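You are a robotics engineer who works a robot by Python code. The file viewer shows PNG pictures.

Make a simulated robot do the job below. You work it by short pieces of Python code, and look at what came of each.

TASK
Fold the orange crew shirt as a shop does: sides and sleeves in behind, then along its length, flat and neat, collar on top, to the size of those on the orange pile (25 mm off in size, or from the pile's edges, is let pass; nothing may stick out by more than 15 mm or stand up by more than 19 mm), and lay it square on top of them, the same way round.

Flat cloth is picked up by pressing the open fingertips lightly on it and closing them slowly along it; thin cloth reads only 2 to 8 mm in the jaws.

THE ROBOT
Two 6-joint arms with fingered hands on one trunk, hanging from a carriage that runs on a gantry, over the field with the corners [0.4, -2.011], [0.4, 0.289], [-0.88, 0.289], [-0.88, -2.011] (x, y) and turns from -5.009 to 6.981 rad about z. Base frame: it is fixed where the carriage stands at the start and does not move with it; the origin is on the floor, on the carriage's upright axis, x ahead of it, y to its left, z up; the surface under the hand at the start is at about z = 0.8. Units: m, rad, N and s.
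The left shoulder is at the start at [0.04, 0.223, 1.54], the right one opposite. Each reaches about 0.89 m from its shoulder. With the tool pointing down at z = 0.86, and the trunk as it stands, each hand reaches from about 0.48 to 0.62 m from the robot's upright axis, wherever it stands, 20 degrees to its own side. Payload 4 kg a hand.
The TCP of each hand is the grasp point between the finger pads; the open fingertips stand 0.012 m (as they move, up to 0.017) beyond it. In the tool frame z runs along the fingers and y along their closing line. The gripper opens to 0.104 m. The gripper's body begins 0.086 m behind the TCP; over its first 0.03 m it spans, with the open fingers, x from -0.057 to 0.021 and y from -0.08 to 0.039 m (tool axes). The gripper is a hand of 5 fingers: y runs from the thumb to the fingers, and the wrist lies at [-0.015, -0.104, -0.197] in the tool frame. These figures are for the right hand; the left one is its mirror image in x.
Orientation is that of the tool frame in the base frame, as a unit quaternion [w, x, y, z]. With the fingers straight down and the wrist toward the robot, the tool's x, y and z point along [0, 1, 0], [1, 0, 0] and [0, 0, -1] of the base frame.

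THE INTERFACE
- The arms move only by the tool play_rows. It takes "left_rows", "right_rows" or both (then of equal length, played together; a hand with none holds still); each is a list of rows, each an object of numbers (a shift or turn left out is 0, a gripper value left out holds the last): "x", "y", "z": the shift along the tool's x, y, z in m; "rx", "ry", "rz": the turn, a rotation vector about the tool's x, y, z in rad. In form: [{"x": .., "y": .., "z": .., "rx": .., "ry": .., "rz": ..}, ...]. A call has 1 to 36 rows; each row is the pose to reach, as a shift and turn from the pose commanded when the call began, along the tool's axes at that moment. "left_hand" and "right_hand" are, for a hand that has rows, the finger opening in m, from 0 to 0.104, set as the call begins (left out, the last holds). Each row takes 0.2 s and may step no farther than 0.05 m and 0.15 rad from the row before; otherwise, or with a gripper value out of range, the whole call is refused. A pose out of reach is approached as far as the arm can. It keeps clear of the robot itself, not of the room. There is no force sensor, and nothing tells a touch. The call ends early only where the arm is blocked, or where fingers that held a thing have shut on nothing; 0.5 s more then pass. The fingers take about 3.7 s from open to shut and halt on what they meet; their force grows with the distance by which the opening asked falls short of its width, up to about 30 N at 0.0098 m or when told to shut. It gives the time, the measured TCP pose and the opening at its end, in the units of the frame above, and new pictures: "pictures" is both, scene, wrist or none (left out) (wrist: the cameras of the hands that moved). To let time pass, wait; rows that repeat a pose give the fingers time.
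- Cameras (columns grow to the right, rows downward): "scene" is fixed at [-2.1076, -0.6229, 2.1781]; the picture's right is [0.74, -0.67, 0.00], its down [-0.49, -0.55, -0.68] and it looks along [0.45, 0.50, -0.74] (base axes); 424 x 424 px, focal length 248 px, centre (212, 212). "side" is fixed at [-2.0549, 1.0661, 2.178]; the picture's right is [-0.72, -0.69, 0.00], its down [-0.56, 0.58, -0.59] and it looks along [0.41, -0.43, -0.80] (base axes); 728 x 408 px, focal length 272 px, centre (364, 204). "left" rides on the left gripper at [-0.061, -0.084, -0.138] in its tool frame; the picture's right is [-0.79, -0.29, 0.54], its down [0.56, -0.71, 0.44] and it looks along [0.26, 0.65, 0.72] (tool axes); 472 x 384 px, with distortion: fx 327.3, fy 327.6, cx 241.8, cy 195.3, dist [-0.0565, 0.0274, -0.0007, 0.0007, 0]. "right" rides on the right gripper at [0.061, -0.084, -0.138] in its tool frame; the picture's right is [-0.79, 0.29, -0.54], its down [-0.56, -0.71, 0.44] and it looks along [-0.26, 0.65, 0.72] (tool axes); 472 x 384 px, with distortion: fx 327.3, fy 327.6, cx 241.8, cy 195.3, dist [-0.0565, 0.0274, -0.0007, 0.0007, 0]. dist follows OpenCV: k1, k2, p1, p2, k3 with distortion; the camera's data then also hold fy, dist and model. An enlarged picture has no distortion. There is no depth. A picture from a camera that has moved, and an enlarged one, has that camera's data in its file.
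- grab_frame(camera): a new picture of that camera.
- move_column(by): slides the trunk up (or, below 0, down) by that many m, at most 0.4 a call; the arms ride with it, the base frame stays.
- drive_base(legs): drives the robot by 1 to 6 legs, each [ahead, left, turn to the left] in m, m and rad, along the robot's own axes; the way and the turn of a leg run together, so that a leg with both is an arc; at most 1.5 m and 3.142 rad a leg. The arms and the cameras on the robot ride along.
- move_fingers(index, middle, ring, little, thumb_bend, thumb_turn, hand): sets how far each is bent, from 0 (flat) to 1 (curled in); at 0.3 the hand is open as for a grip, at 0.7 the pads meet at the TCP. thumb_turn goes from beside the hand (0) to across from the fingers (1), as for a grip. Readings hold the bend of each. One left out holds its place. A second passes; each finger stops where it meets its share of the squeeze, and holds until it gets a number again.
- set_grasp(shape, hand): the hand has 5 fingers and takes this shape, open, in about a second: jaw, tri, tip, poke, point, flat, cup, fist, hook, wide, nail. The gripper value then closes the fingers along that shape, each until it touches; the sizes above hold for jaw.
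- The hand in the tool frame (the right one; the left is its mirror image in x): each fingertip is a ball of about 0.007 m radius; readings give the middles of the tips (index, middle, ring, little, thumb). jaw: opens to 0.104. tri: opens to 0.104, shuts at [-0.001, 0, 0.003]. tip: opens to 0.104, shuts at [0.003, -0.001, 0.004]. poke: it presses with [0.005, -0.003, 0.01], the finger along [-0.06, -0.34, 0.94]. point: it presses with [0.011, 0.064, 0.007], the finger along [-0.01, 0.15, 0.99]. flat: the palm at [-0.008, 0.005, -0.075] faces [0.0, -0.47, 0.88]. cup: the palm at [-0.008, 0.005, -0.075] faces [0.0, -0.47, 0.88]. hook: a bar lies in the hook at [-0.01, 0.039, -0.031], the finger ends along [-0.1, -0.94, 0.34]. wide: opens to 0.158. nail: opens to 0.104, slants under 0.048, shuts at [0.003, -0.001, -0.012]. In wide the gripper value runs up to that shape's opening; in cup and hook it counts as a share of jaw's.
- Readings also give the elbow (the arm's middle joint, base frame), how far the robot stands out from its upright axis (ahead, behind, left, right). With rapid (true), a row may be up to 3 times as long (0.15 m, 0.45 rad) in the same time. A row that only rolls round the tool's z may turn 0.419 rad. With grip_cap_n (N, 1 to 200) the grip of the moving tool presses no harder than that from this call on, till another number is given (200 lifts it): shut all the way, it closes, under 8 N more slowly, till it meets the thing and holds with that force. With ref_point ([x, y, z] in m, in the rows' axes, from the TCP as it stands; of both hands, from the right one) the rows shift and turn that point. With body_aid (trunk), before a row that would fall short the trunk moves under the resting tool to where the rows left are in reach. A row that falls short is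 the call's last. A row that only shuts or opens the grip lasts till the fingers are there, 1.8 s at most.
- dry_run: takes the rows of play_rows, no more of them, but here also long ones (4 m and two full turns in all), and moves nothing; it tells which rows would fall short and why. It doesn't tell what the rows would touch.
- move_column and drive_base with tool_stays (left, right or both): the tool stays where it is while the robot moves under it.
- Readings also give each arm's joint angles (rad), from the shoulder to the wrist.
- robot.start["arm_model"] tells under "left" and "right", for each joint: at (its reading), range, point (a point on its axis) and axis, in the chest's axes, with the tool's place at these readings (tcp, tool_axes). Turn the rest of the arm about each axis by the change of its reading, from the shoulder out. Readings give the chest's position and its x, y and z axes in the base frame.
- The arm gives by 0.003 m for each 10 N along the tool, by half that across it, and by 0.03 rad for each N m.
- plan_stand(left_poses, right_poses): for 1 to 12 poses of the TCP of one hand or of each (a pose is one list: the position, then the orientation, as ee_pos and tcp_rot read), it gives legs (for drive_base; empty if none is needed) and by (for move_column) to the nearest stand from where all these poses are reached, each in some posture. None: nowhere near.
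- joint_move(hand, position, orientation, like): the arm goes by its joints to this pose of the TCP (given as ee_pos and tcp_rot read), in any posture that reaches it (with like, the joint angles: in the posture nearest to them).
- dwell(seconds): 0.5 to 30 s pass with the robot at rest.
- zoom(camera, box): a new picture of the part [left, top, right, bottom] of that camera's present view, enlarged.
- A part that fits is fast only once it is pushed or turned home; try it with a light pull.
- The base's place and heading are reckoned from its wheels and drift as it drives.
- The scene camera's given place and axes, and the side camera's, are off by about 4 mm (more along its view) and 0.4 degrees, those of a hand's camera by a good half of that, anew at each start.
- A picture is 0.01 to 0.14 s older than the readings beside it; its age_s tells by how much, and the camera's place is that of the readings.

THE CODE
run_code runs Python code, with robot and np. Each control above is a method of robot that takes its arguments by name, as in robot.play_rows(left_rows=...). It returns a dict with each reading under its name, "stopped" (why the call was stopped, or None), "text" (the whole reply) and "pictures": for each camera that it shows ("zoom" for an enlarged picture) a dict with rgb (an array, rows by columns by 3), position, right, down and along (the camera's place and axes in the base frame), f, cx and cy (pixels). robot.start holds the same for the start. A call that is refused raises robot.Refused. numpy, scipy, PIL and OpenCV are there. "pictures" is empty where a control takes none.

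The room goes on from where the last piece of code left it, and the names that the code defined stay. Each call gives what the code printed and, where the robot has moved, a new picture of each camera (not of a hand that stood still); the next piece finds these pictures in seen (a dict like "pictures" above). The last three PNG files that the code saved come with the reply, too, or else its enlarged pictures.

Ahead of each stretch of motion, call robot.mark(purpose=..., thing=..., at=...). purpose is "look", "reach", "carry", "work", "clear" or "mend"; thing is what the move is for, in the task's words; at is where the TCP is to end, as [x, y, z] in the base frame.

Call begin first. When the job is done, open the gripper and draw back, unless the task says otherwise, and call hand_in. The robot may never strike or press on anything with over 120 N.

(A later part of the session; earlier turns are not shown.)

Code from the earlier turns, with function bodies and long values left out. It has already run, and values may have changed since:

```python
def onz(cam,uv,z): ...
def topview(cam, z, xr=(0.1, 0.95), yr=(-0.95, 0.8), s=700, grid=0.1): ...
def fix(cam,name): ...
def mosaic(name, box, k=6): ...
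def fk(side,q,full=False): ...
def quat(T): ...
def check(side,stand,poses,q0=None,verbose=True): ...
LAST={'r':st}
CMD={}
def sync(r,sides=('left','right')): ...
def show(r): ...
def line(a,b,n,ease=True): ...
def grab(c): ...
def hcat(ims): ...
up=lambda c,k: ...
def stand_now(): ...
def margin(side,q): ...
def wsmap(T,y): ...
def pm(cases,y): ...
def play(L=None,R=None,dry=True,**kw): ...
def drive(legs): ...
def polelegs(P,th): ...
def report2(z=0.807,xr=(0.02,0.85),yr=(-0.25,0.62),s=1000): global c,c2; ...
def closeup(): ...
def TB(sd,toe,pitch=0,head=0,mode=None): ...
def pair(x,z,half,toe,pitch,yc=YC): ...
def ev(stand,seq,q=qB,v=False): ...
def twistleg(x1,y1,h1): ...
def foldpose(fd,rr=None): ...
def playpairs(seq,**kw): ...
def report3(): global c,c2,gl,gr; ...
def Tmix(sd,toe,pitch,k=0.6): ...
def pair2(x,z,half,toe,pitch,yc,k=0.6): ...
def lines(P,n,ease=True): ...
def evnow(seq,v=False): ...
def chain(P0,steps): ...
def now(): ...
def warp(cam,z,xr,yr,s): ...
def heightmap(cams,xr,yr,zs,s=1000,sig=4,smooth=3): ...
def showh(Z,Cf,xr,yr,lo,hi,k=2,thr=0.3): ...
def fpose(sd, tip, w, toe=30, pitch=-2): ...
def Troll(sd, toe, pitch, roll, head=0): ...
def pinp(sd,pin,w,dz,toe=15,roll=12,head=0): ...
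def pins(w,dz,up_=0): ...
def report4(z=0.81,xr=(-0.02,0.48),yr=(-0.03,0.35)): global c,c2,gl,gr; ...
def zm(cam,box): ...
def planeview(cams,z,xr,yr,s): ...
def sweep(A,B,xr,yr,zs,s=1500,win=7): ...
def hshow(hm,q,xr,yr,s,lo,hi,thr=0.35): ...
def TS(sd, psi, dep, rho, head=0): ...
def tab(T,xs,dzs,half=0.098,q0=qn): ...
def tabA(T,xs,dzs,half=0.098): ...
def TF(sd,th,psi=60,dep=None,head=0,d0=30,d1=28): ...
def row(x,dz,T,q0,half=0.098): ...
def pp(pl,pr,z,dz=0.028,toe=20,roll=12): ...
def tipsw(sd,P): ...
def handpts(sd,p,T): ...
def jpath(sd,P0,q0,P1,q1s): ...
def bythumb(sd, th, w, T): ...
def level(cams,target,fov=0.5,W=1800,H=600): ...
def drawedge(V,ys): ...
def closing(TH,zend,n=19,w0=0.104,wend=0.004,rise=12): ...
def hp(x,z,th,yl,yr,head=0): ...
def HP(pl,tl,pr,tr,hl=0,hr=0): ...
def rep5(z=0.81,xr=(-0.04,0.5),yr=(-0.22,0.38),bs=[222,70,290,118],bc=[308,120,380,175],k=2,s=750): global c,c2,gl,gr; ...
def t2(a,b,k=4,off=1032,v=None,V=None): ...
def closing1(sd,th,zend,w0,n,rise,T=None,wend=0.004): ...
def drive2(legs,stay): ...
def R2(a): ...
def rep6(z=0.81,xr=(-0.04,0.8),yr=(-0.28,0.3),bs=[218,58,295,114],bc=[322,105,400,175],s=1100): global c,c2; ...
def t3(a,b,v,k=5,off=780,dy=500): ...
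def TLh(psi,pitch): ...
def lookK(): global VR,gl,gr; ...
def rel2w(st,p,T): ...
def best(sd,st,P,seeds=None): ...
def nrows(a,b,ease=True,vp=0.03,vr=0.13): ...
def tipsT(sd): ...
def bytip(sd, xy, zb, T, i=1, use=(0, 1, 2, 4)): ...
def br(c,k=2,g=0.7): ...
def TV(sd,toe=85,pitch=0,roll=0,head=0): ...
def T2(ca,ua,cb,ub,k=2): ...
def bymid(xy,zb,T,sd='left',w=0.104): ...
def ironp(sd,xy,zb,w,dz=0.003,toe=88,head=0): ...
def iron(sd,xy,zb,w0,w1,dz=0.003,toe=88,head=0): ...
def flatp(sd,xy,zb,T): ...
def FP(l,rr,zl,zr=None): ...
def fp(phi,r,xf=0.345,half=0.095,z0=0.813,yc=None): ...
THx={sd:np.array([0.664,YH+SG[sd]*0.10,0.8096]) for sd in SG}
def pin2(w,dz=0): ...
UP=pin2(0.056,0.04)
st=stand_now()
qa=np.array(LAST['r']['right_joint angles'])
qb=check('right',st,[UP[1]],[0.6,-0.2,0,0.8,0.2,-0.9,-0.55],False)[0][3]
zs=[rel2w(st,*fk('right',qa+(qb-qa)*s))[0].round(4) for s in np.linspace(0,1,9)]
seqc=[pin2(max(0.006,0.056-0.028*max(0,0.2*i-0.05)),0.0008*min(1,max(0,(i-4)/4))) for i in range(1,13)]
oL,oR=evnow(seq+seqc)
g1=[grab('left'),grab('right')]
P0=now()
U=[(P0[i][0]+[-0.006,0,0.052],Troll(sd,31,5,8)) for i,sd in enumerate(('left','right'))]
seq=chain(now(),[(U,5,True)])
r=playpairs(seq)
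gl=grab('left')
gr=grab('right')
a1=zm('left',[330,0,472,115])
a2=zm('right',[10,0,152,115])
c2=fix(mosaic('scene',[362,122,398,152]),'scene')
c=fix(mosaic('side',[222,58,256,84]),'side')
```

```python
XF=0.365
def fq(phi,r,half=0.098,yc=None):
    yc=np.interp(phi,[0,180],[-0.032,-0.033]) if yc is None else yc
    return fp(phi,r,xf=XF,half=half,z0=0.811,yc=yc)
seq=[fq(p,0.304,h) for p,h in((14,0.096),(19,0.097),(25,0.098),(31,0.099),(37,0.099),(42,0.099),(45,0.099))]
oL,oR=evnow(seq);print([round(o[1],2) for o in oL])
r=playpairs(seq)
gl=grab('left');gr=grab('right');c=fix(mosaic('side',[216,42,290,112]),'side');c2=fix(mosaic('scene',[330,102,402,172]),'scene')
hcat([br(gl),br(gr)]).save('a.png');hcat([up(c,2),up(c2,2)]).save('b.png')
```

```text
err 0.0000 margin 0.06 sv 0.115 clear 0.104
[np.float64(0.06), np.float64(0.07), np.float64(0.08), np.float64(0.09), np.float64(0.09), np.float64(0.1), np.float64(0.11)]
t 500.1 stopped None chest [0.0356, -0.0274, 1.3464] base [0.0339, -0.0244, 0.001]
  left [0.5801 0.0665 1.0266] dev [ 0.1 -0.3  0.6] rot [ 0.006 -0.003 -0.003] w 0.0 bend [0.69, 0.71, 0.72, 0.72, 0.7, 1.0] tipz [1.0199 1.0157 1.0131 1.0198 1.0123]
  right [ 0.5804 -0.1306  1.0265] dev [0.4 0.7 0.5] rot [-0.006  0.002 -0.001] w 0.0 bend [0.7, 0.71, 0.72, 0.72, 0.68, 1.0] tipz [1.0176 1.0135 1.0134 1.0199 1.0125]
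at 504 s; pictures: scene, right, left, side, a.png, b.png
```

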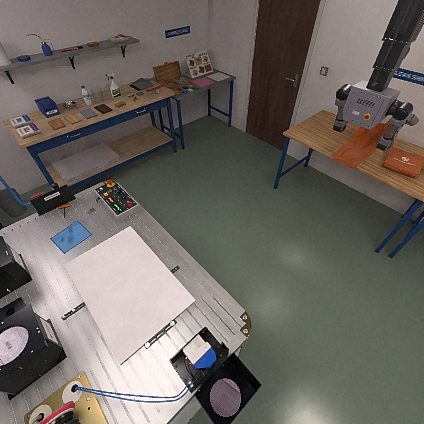

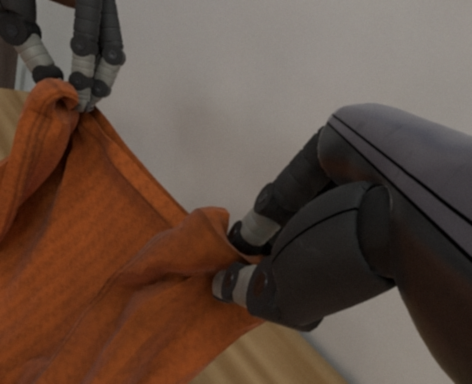

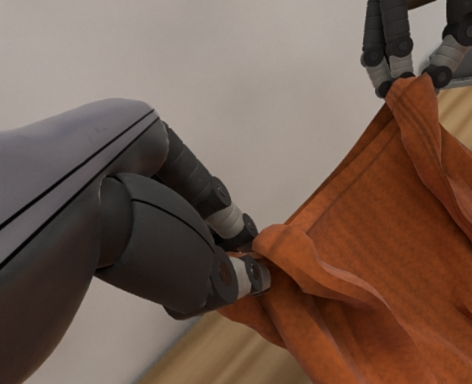

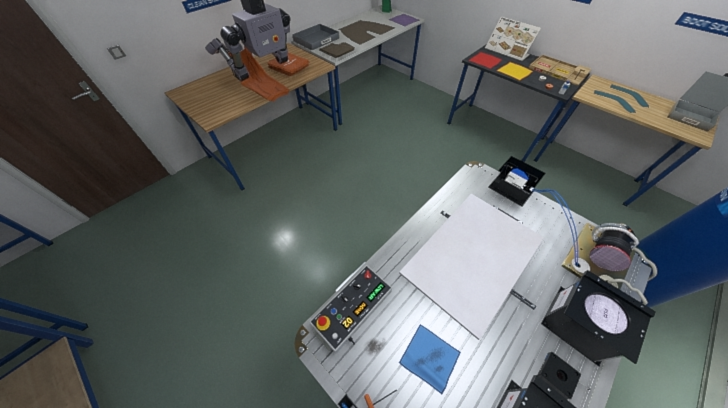

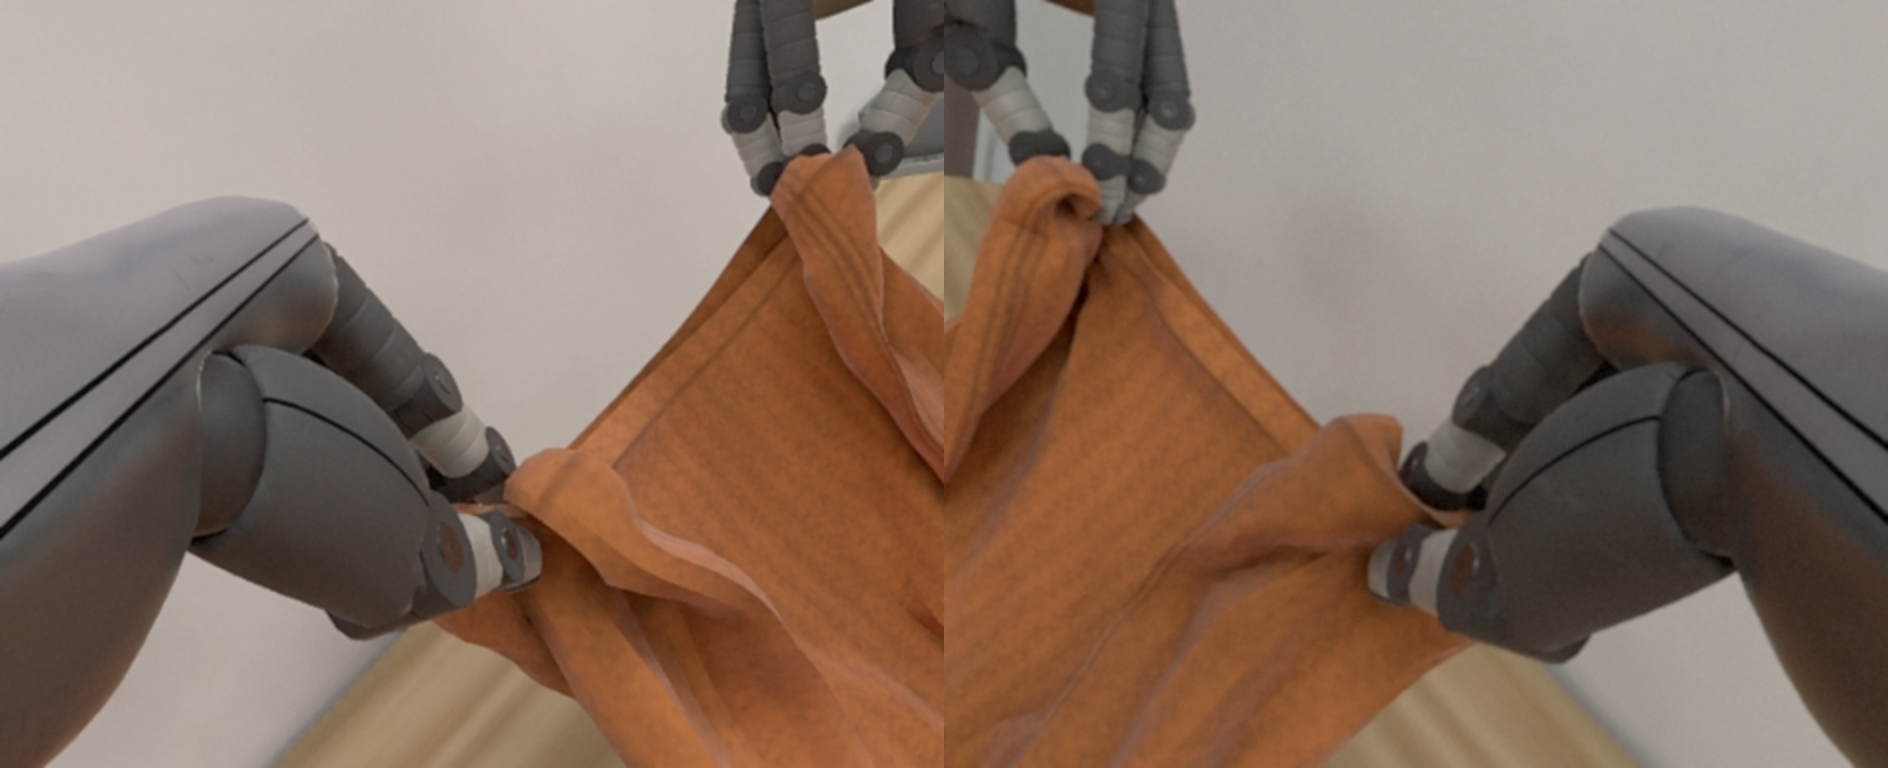

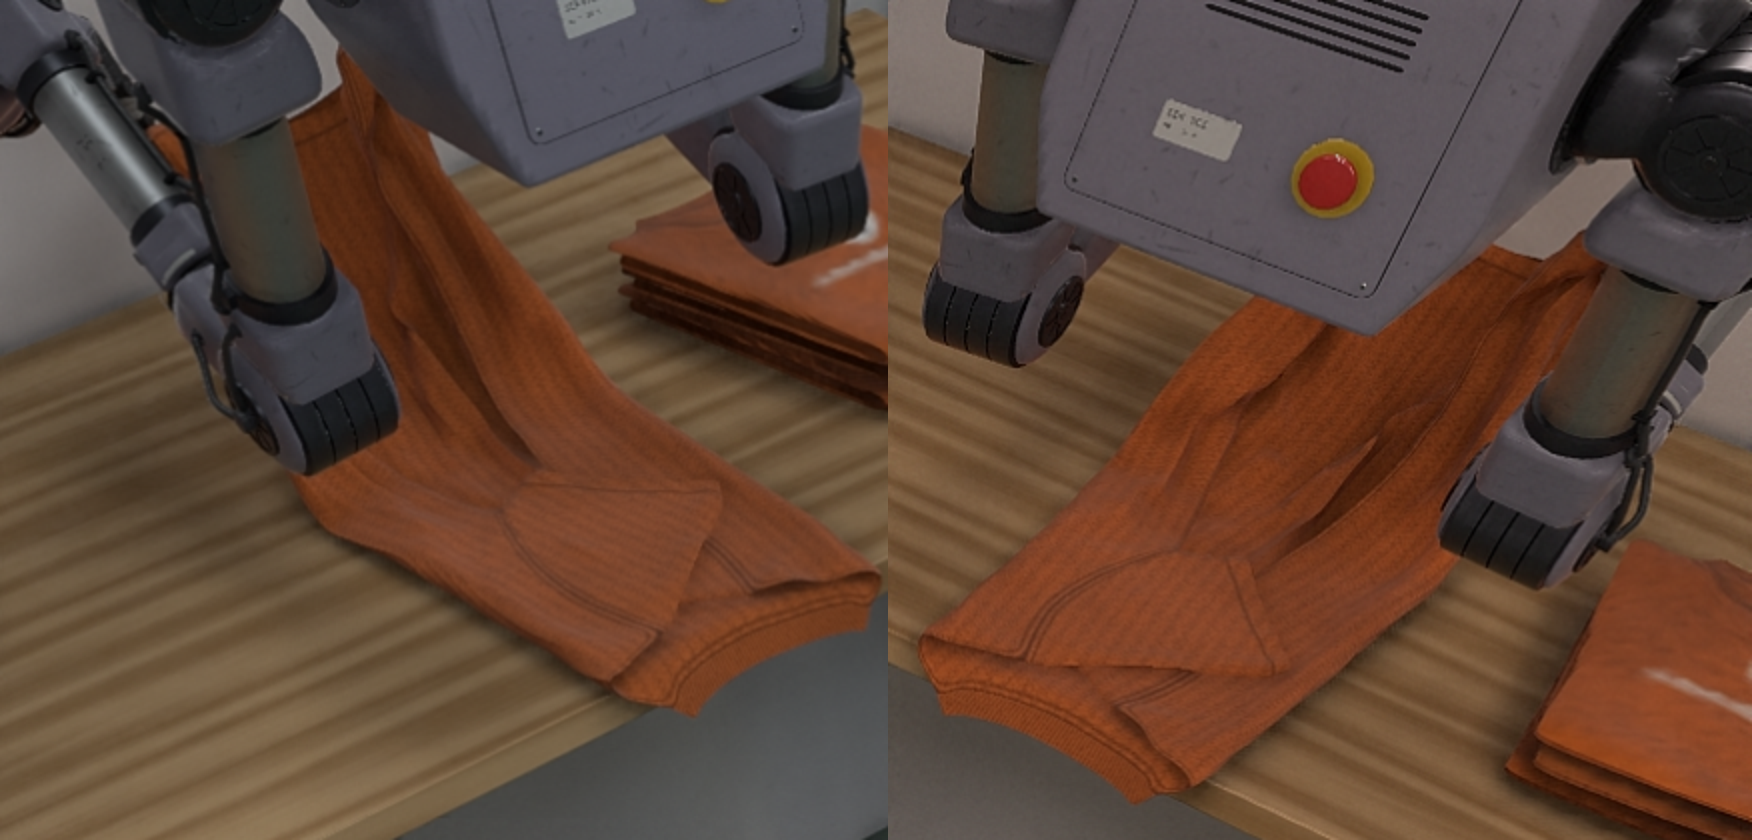

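```python
r=playpairs([fq(p,0.304,0.099) for p in(48,52,56,58)])
dx=fq(122,0.304)[0][0][0]-fq(58,0.304)[0][0][0];s_=stand_now()
r=drive([twistleg(s_[0]+dx,-0.032,0)])
c=fix(mosaic('side',[216,42,300,118]),'side');c2=fix(mosaic('scene',[320,102,402,178]),'scene');hcat([up(c,2),up(c2,2)]).save('c.png')
seq=chain(now(),[(fq(126,0.300,0.099),2,False)])+[fq(p,0.299,0.099) for p in(131,137,143,148,152,155)]
oL,oR=evnow(seq);assert min(o[2] for o in oL+oR)>0.04
r=playpairs(seq)
gl=grab('left');gr=grab('right');c=fix(mosaic('side',[226,60,300,118]),'side');c2=fix(mosaic('scene',[320,115,392,178]),'scene')
hcat([br(gl),br(gr)]).save('a.png');hcat([up(c,2),up(c2,2)]).save('b.png')
```

```text
t 510.0 stopped None chest [0.0355, -0.0273, 1.3463] base [0.0339, -0.0244, 0.001]
  left [0.5266 0.0666 1.0684] dev [ 0.5 -0.1 -0.4] rot [ 0.007 -0.002  0.003] w 0.0 bend [0.69, 0.71, 0.72, 0.72, 0.7, 1.0] tipz [1.0624 1.0582 1.0548 1.0605 1.0531]
  right [ 0.5268 -0.1301  1.0692] dev [0.7 1.2 0.4] rot [ 0.     0.004 -0.008] w 0.0 bend [0.7, 0.71, 0.72, 0.72, 0.68, 1.0] tipz [1.0607 1.0565 1.0558 1.0613 1.0539]
t 512.6 stopped None chest [-0.2854, -0.0318, 1.3463] base [-0.2861, -0.0308, 0.004]
  left [0.2055 0.0629 1.0683] dev [ 0.4 -0.  -0.5] rot [ 0.007 -0.001  0.003] w 0.0 bend [0.69, 0.71, 0.72, 0.72, 0.7, 1.0] tipz [1.0623 1.0581 1.0547 1.0604 1.053 ]
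  right [ 0.2065 -0.1339  1.0693] dev [1.1 1.2 0.5] rot [ 0.     0.005 -0.006] w 0.0 bend [0.7, 0.71, 0.72, 0.72, 0.68, 1.0] tipz [1.0608 1.0566 1.0559 1.0613 1.054 ]
err 0.0001 margin 0.18 sv 0.061 clear 0.121
t 515.7 stopped None chest [-0.2856, -0.0319, 1.3463] base [-0.2865, -0.0308, 0.004]
  left [0.0946 0.0658 0.9368] dev [ 0.6 -0.3 -0.6] rot [0.003 0.    0.005] w 0.0 bend [0.68, 0.71, 0.72, 0.72, 0.7, 1.0] tipz [0.9306 0.9303 0.9283 0.9348 0.9196]
  right [ 0.0945 -0.1304  0.9384] dev [0.5 1.5 1. ] rot [-0.003  0.004 -0.006] w 0.0 bend [0.7, 0.71, 0.72, 0.72, 0.68, 1.0] tipz [0.9297 0.929  0.93   0.9365 0.921 ]
at 516 s; pictures: scene, right, left, side, c.png, a.png, b.png
```

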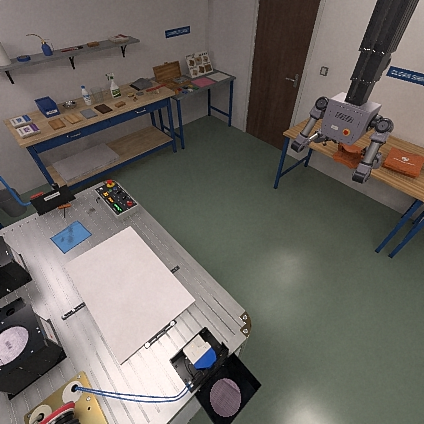

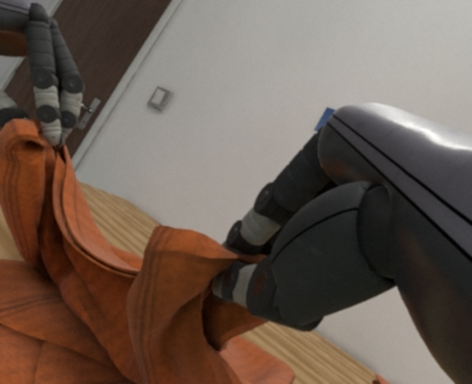

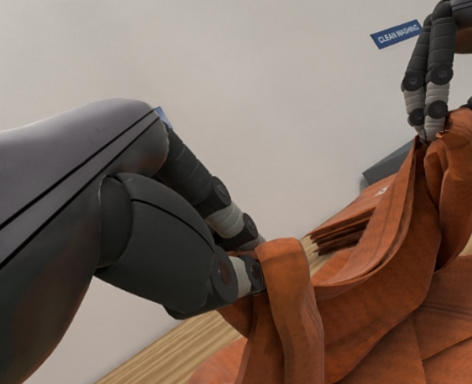

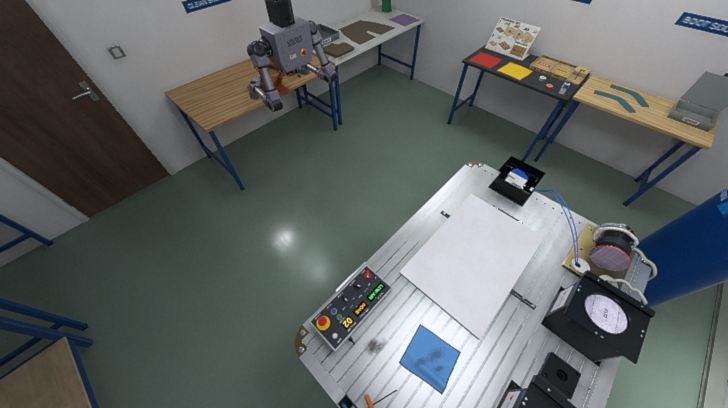

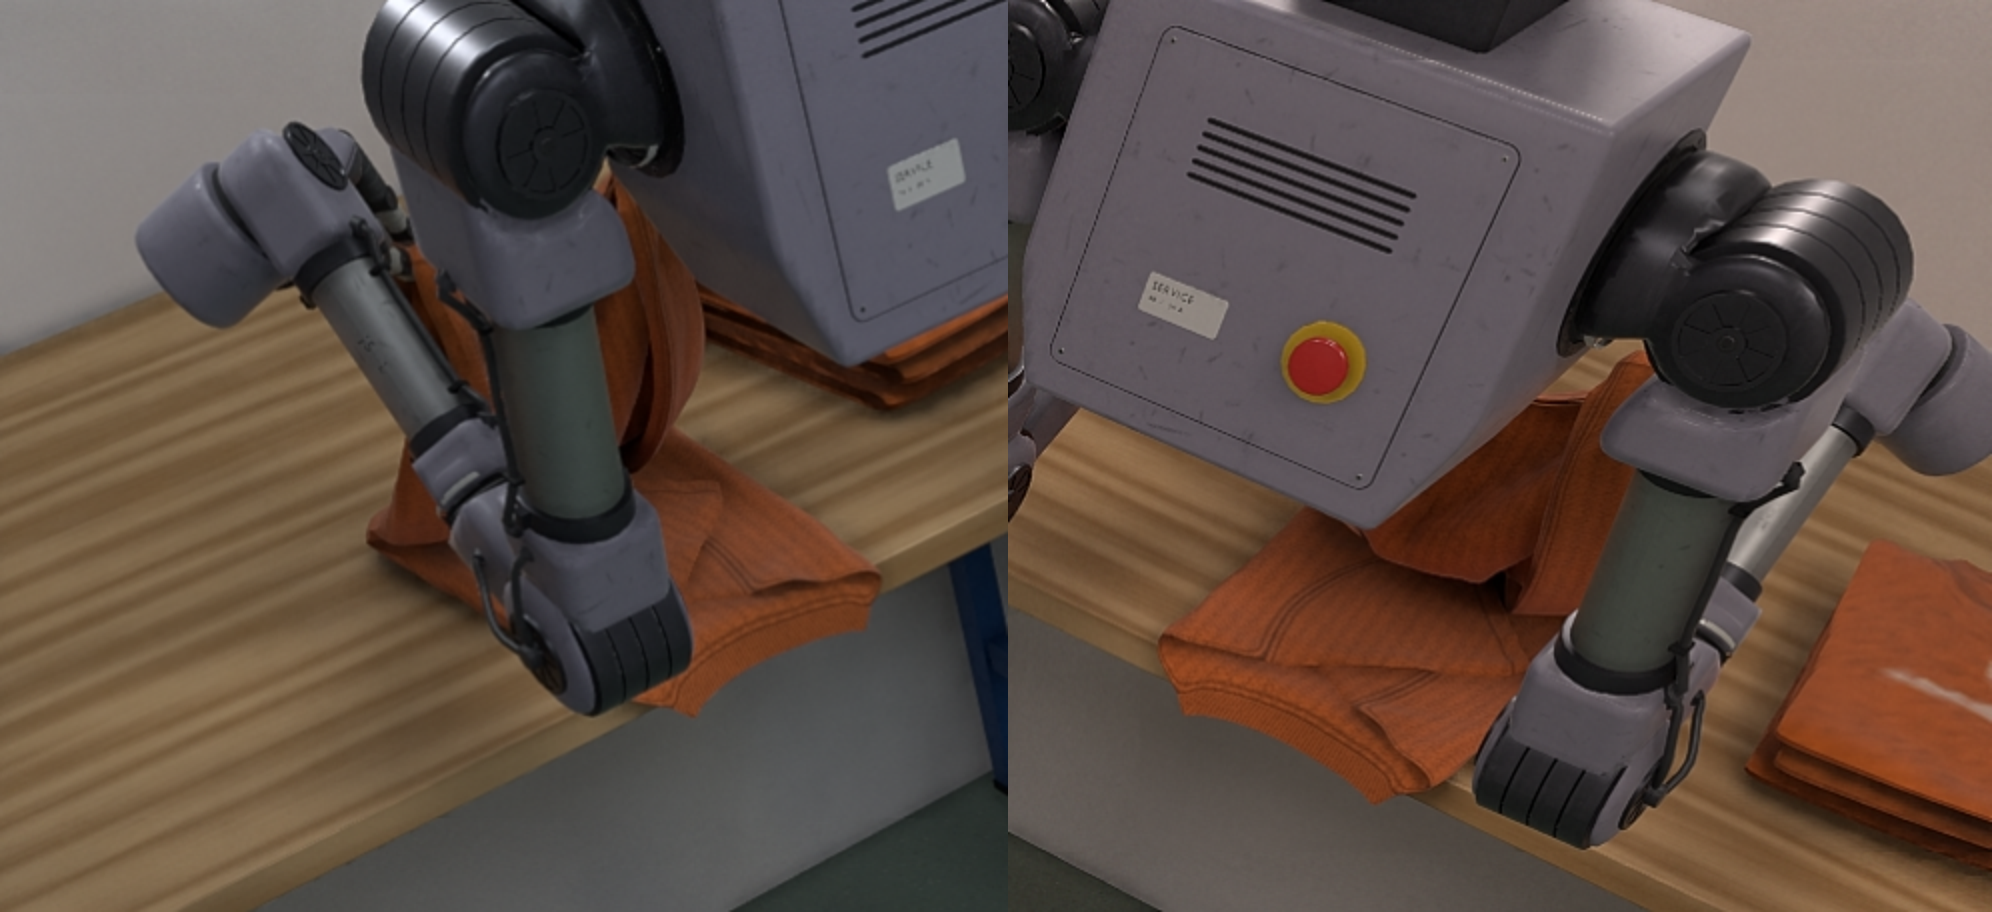

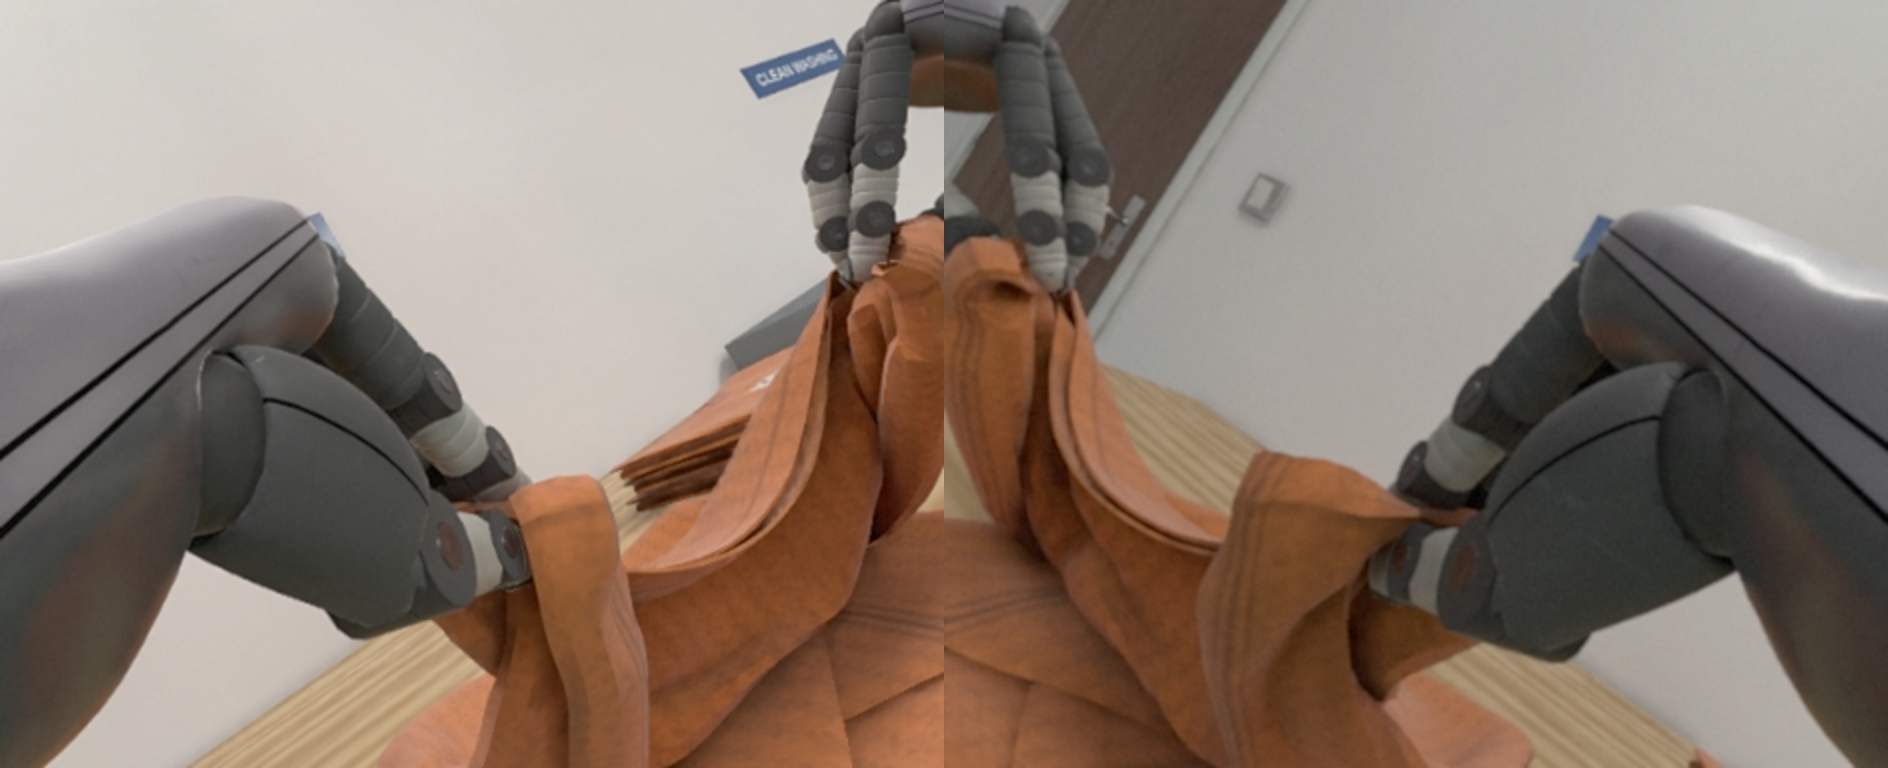

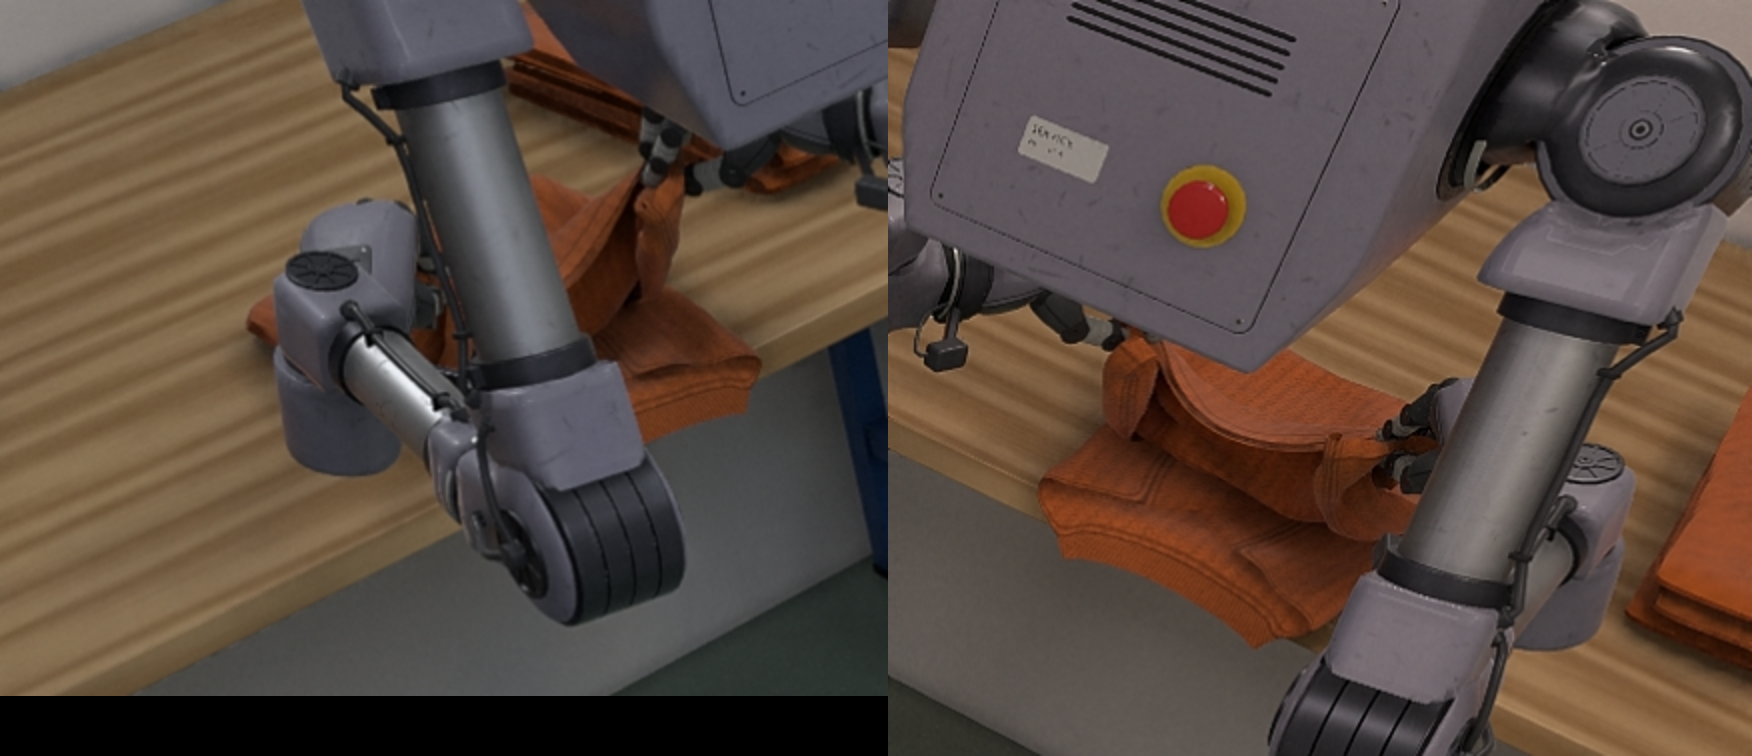

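```python
seq=chain(now(),[(fq(156,0.300,0.122),4,True),(fq(163,0.302,0.122),3,True)])
oL,oR=evnow(seq);assert min(o[2] for o in oL+oR)>0.04
r=playpairs(seq)
def rep7():
    global gl,gr,c,c2
    gl=grab('left');gr=grab('right');c=fix(mosaic('side',[226,66,296,118]),'side');c2=fix(mosaic('scene',[322,125,384,178]),'scene')
    hcat([br(gl),br(gr)]).save('a.png');hcat([up(c,2),up(c2,3)]).save('b.png')
rep7()
```

```text
err 0.0000 margin 0.33 sv 0.051 clear 0.132
t 517.5 stopped None chest [-0.2857, -0.0317, 1.3464] base [-0.2865, -0.0308, 0.004]
  left [0.0764 0.0894 0.8989] dev [ 0.2  0.3 -0.4] rot [ 0.012 -0.001  0.005] w 0.0 bend [0.68, 0.71, 0.72, 0.72, 0.7, 1.0] tipz [0.8927 0.8928 0.891  0.8974 0.8816]
  right [ 0.0758 -0.1525  0.9   ] dev [-0.4  2.4  0.7] rot [-0.002  0.006 -0.008] w 0.0 bend [0.7, 0.71, 0.72, 0.72, 0.68, 1.0] tipz [0.8914 0.8909 0.8919 0.8982 0.8824]
at 518 s; pictures: scene, right, left, side, a.png, b.png
```

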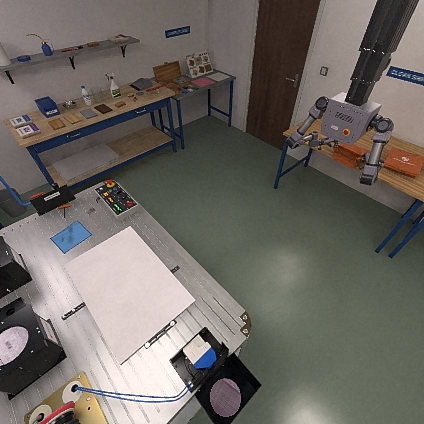

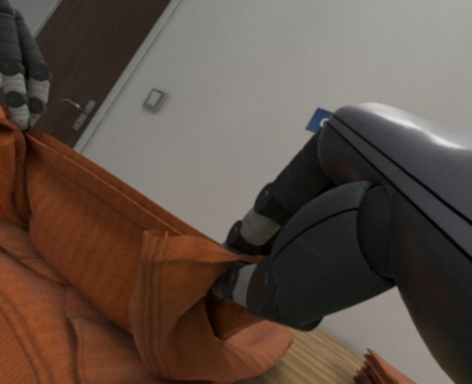

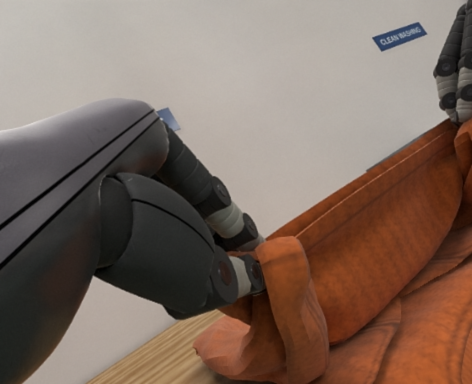

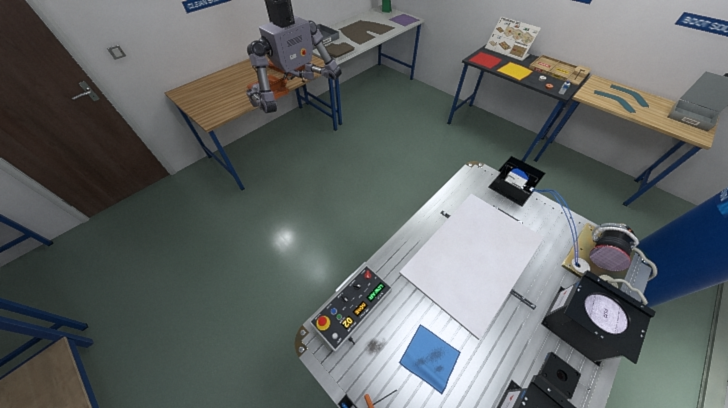

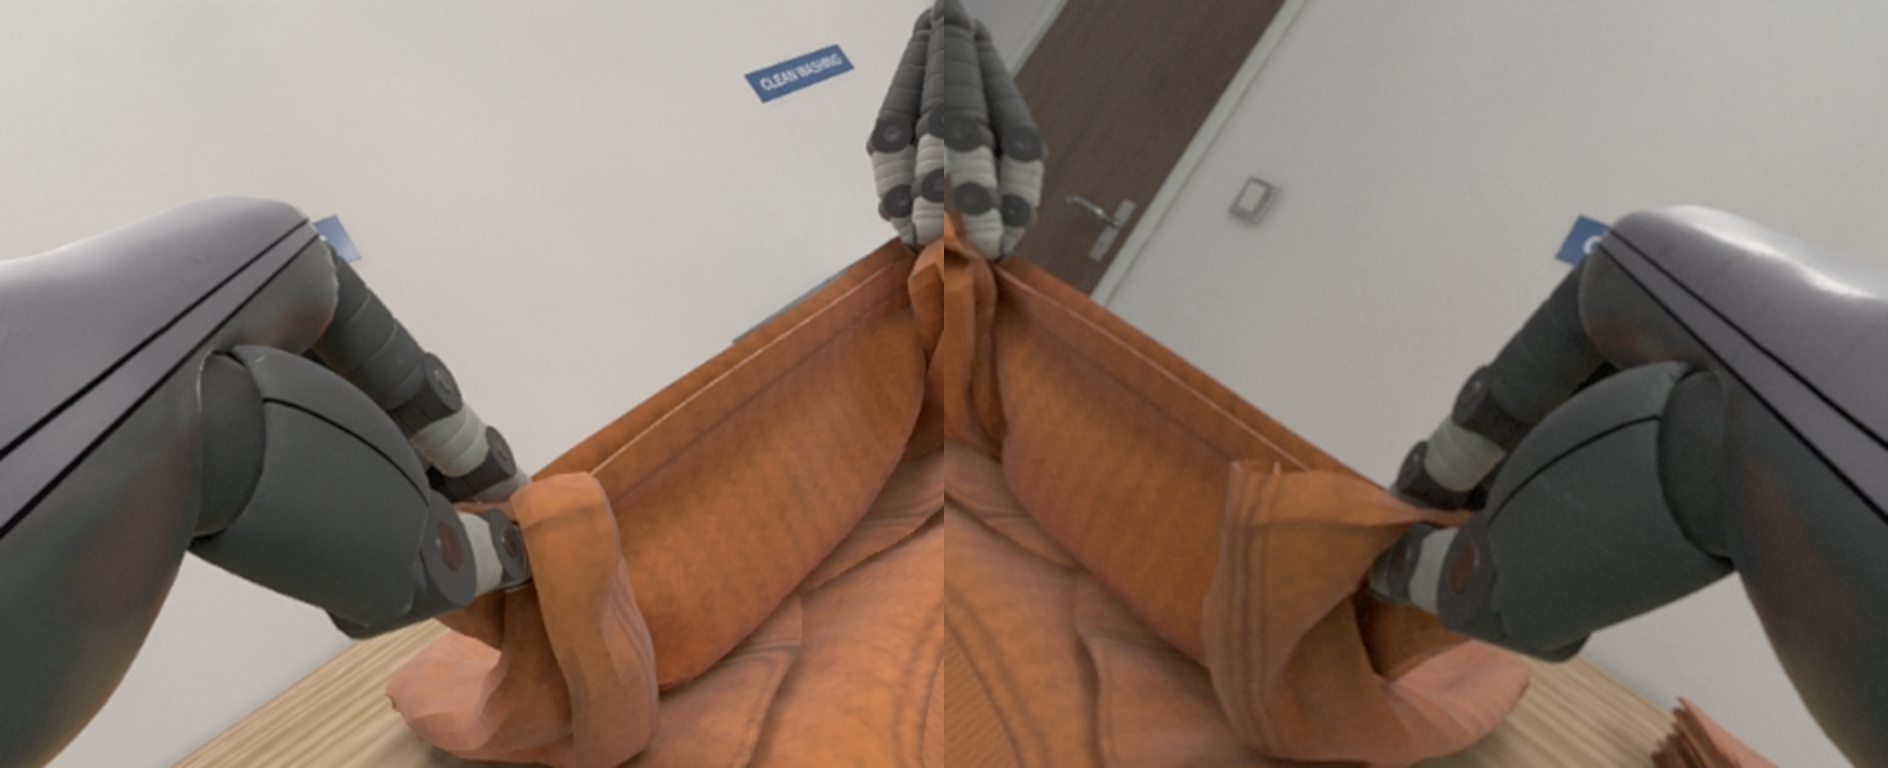

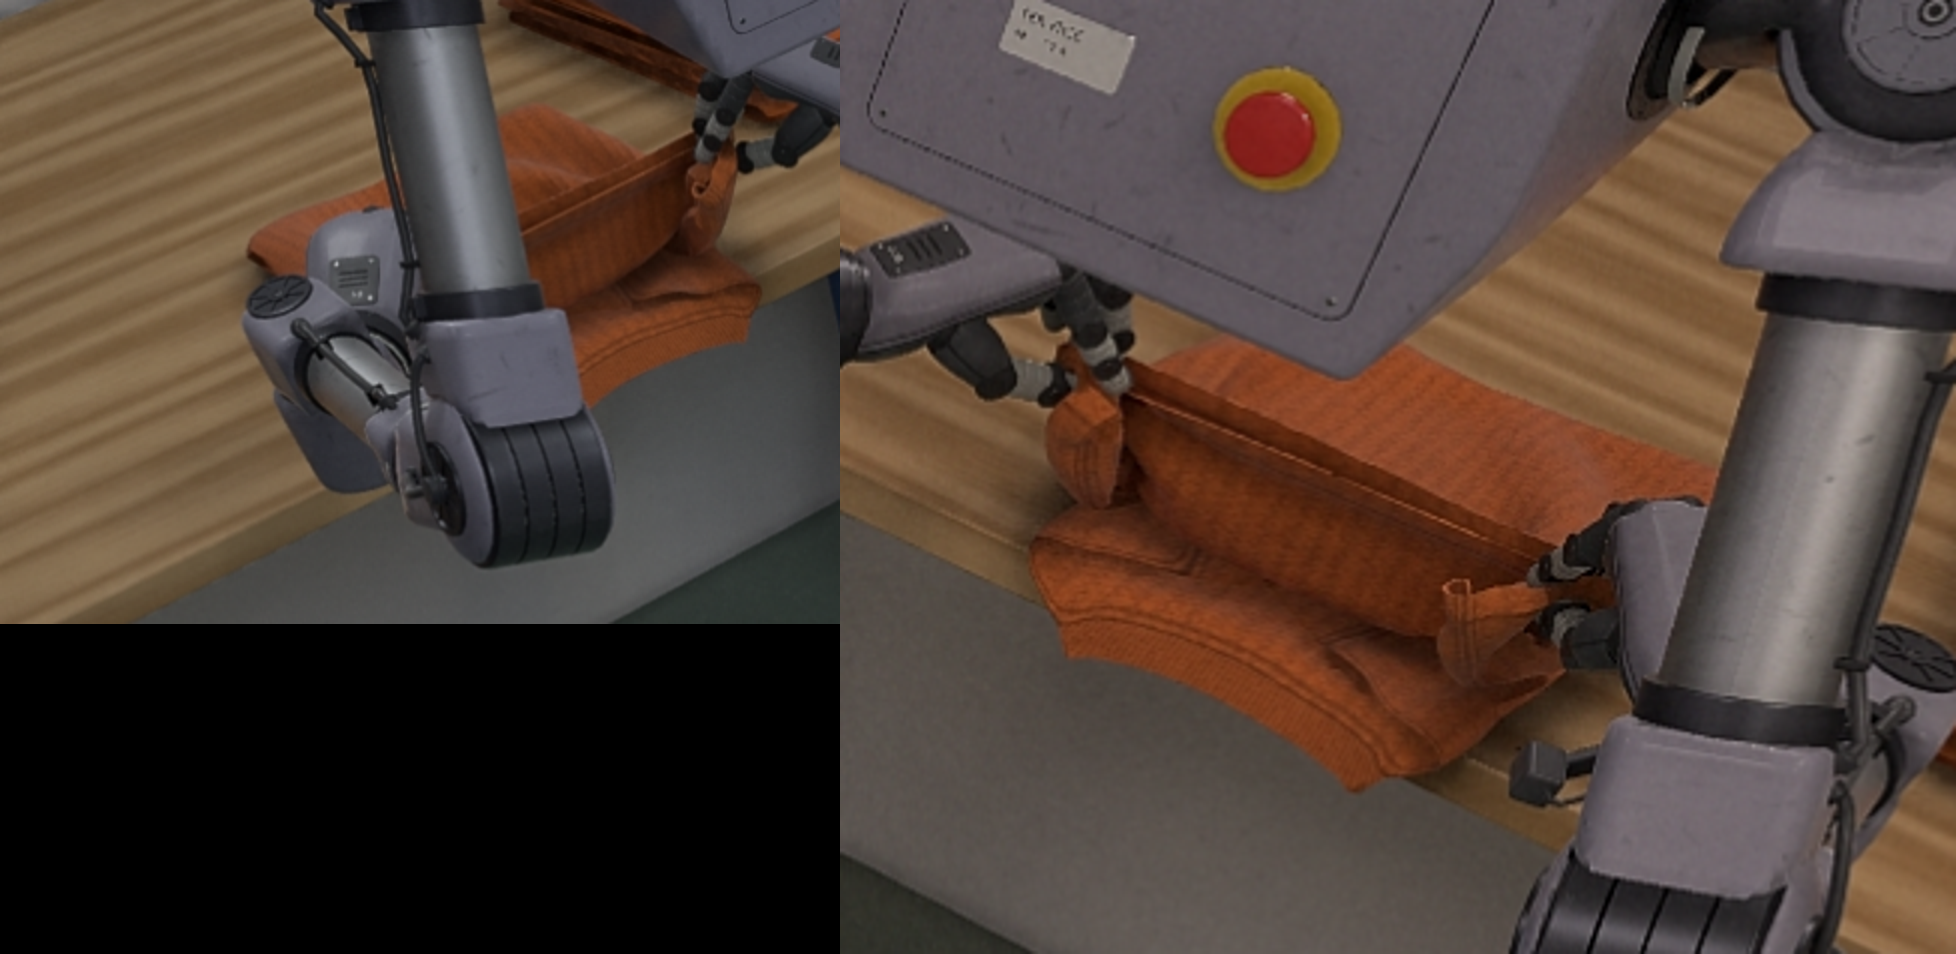

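```python
a1=zm('left',[170,280,300,384]);a2=zm('right',[200,290,320,384])
hcat([br(a1),br(a2)]).save('a.png')
hcat([topview(g,0.815,(0.0,0.45),(-0.24,0.18),2000,0.05) for g in(c,c2)]).save('b.png')
print([onz(c,np.array(u)/2,0.815).round(3) for u in((250,240),(530,108))])
print('Lfold',T2(c,(250,240),gl,(388,692)),'Rfold',T2(c,(535,108),gr,(1528-944,680)))
```

```text
[array([0.371, 0.09 , 0.815]), array([ 0.378, -0.173,  0.815])]
Lfold (array([0.348 , 0.1002, 0.8269]), array([0.0015, 0.0015])) Rfold (array([ 0.3494, -0.163 ,  0.8314]), array([0.002, 0.002]))
at 518 s; pictures: a.png, b.png
```

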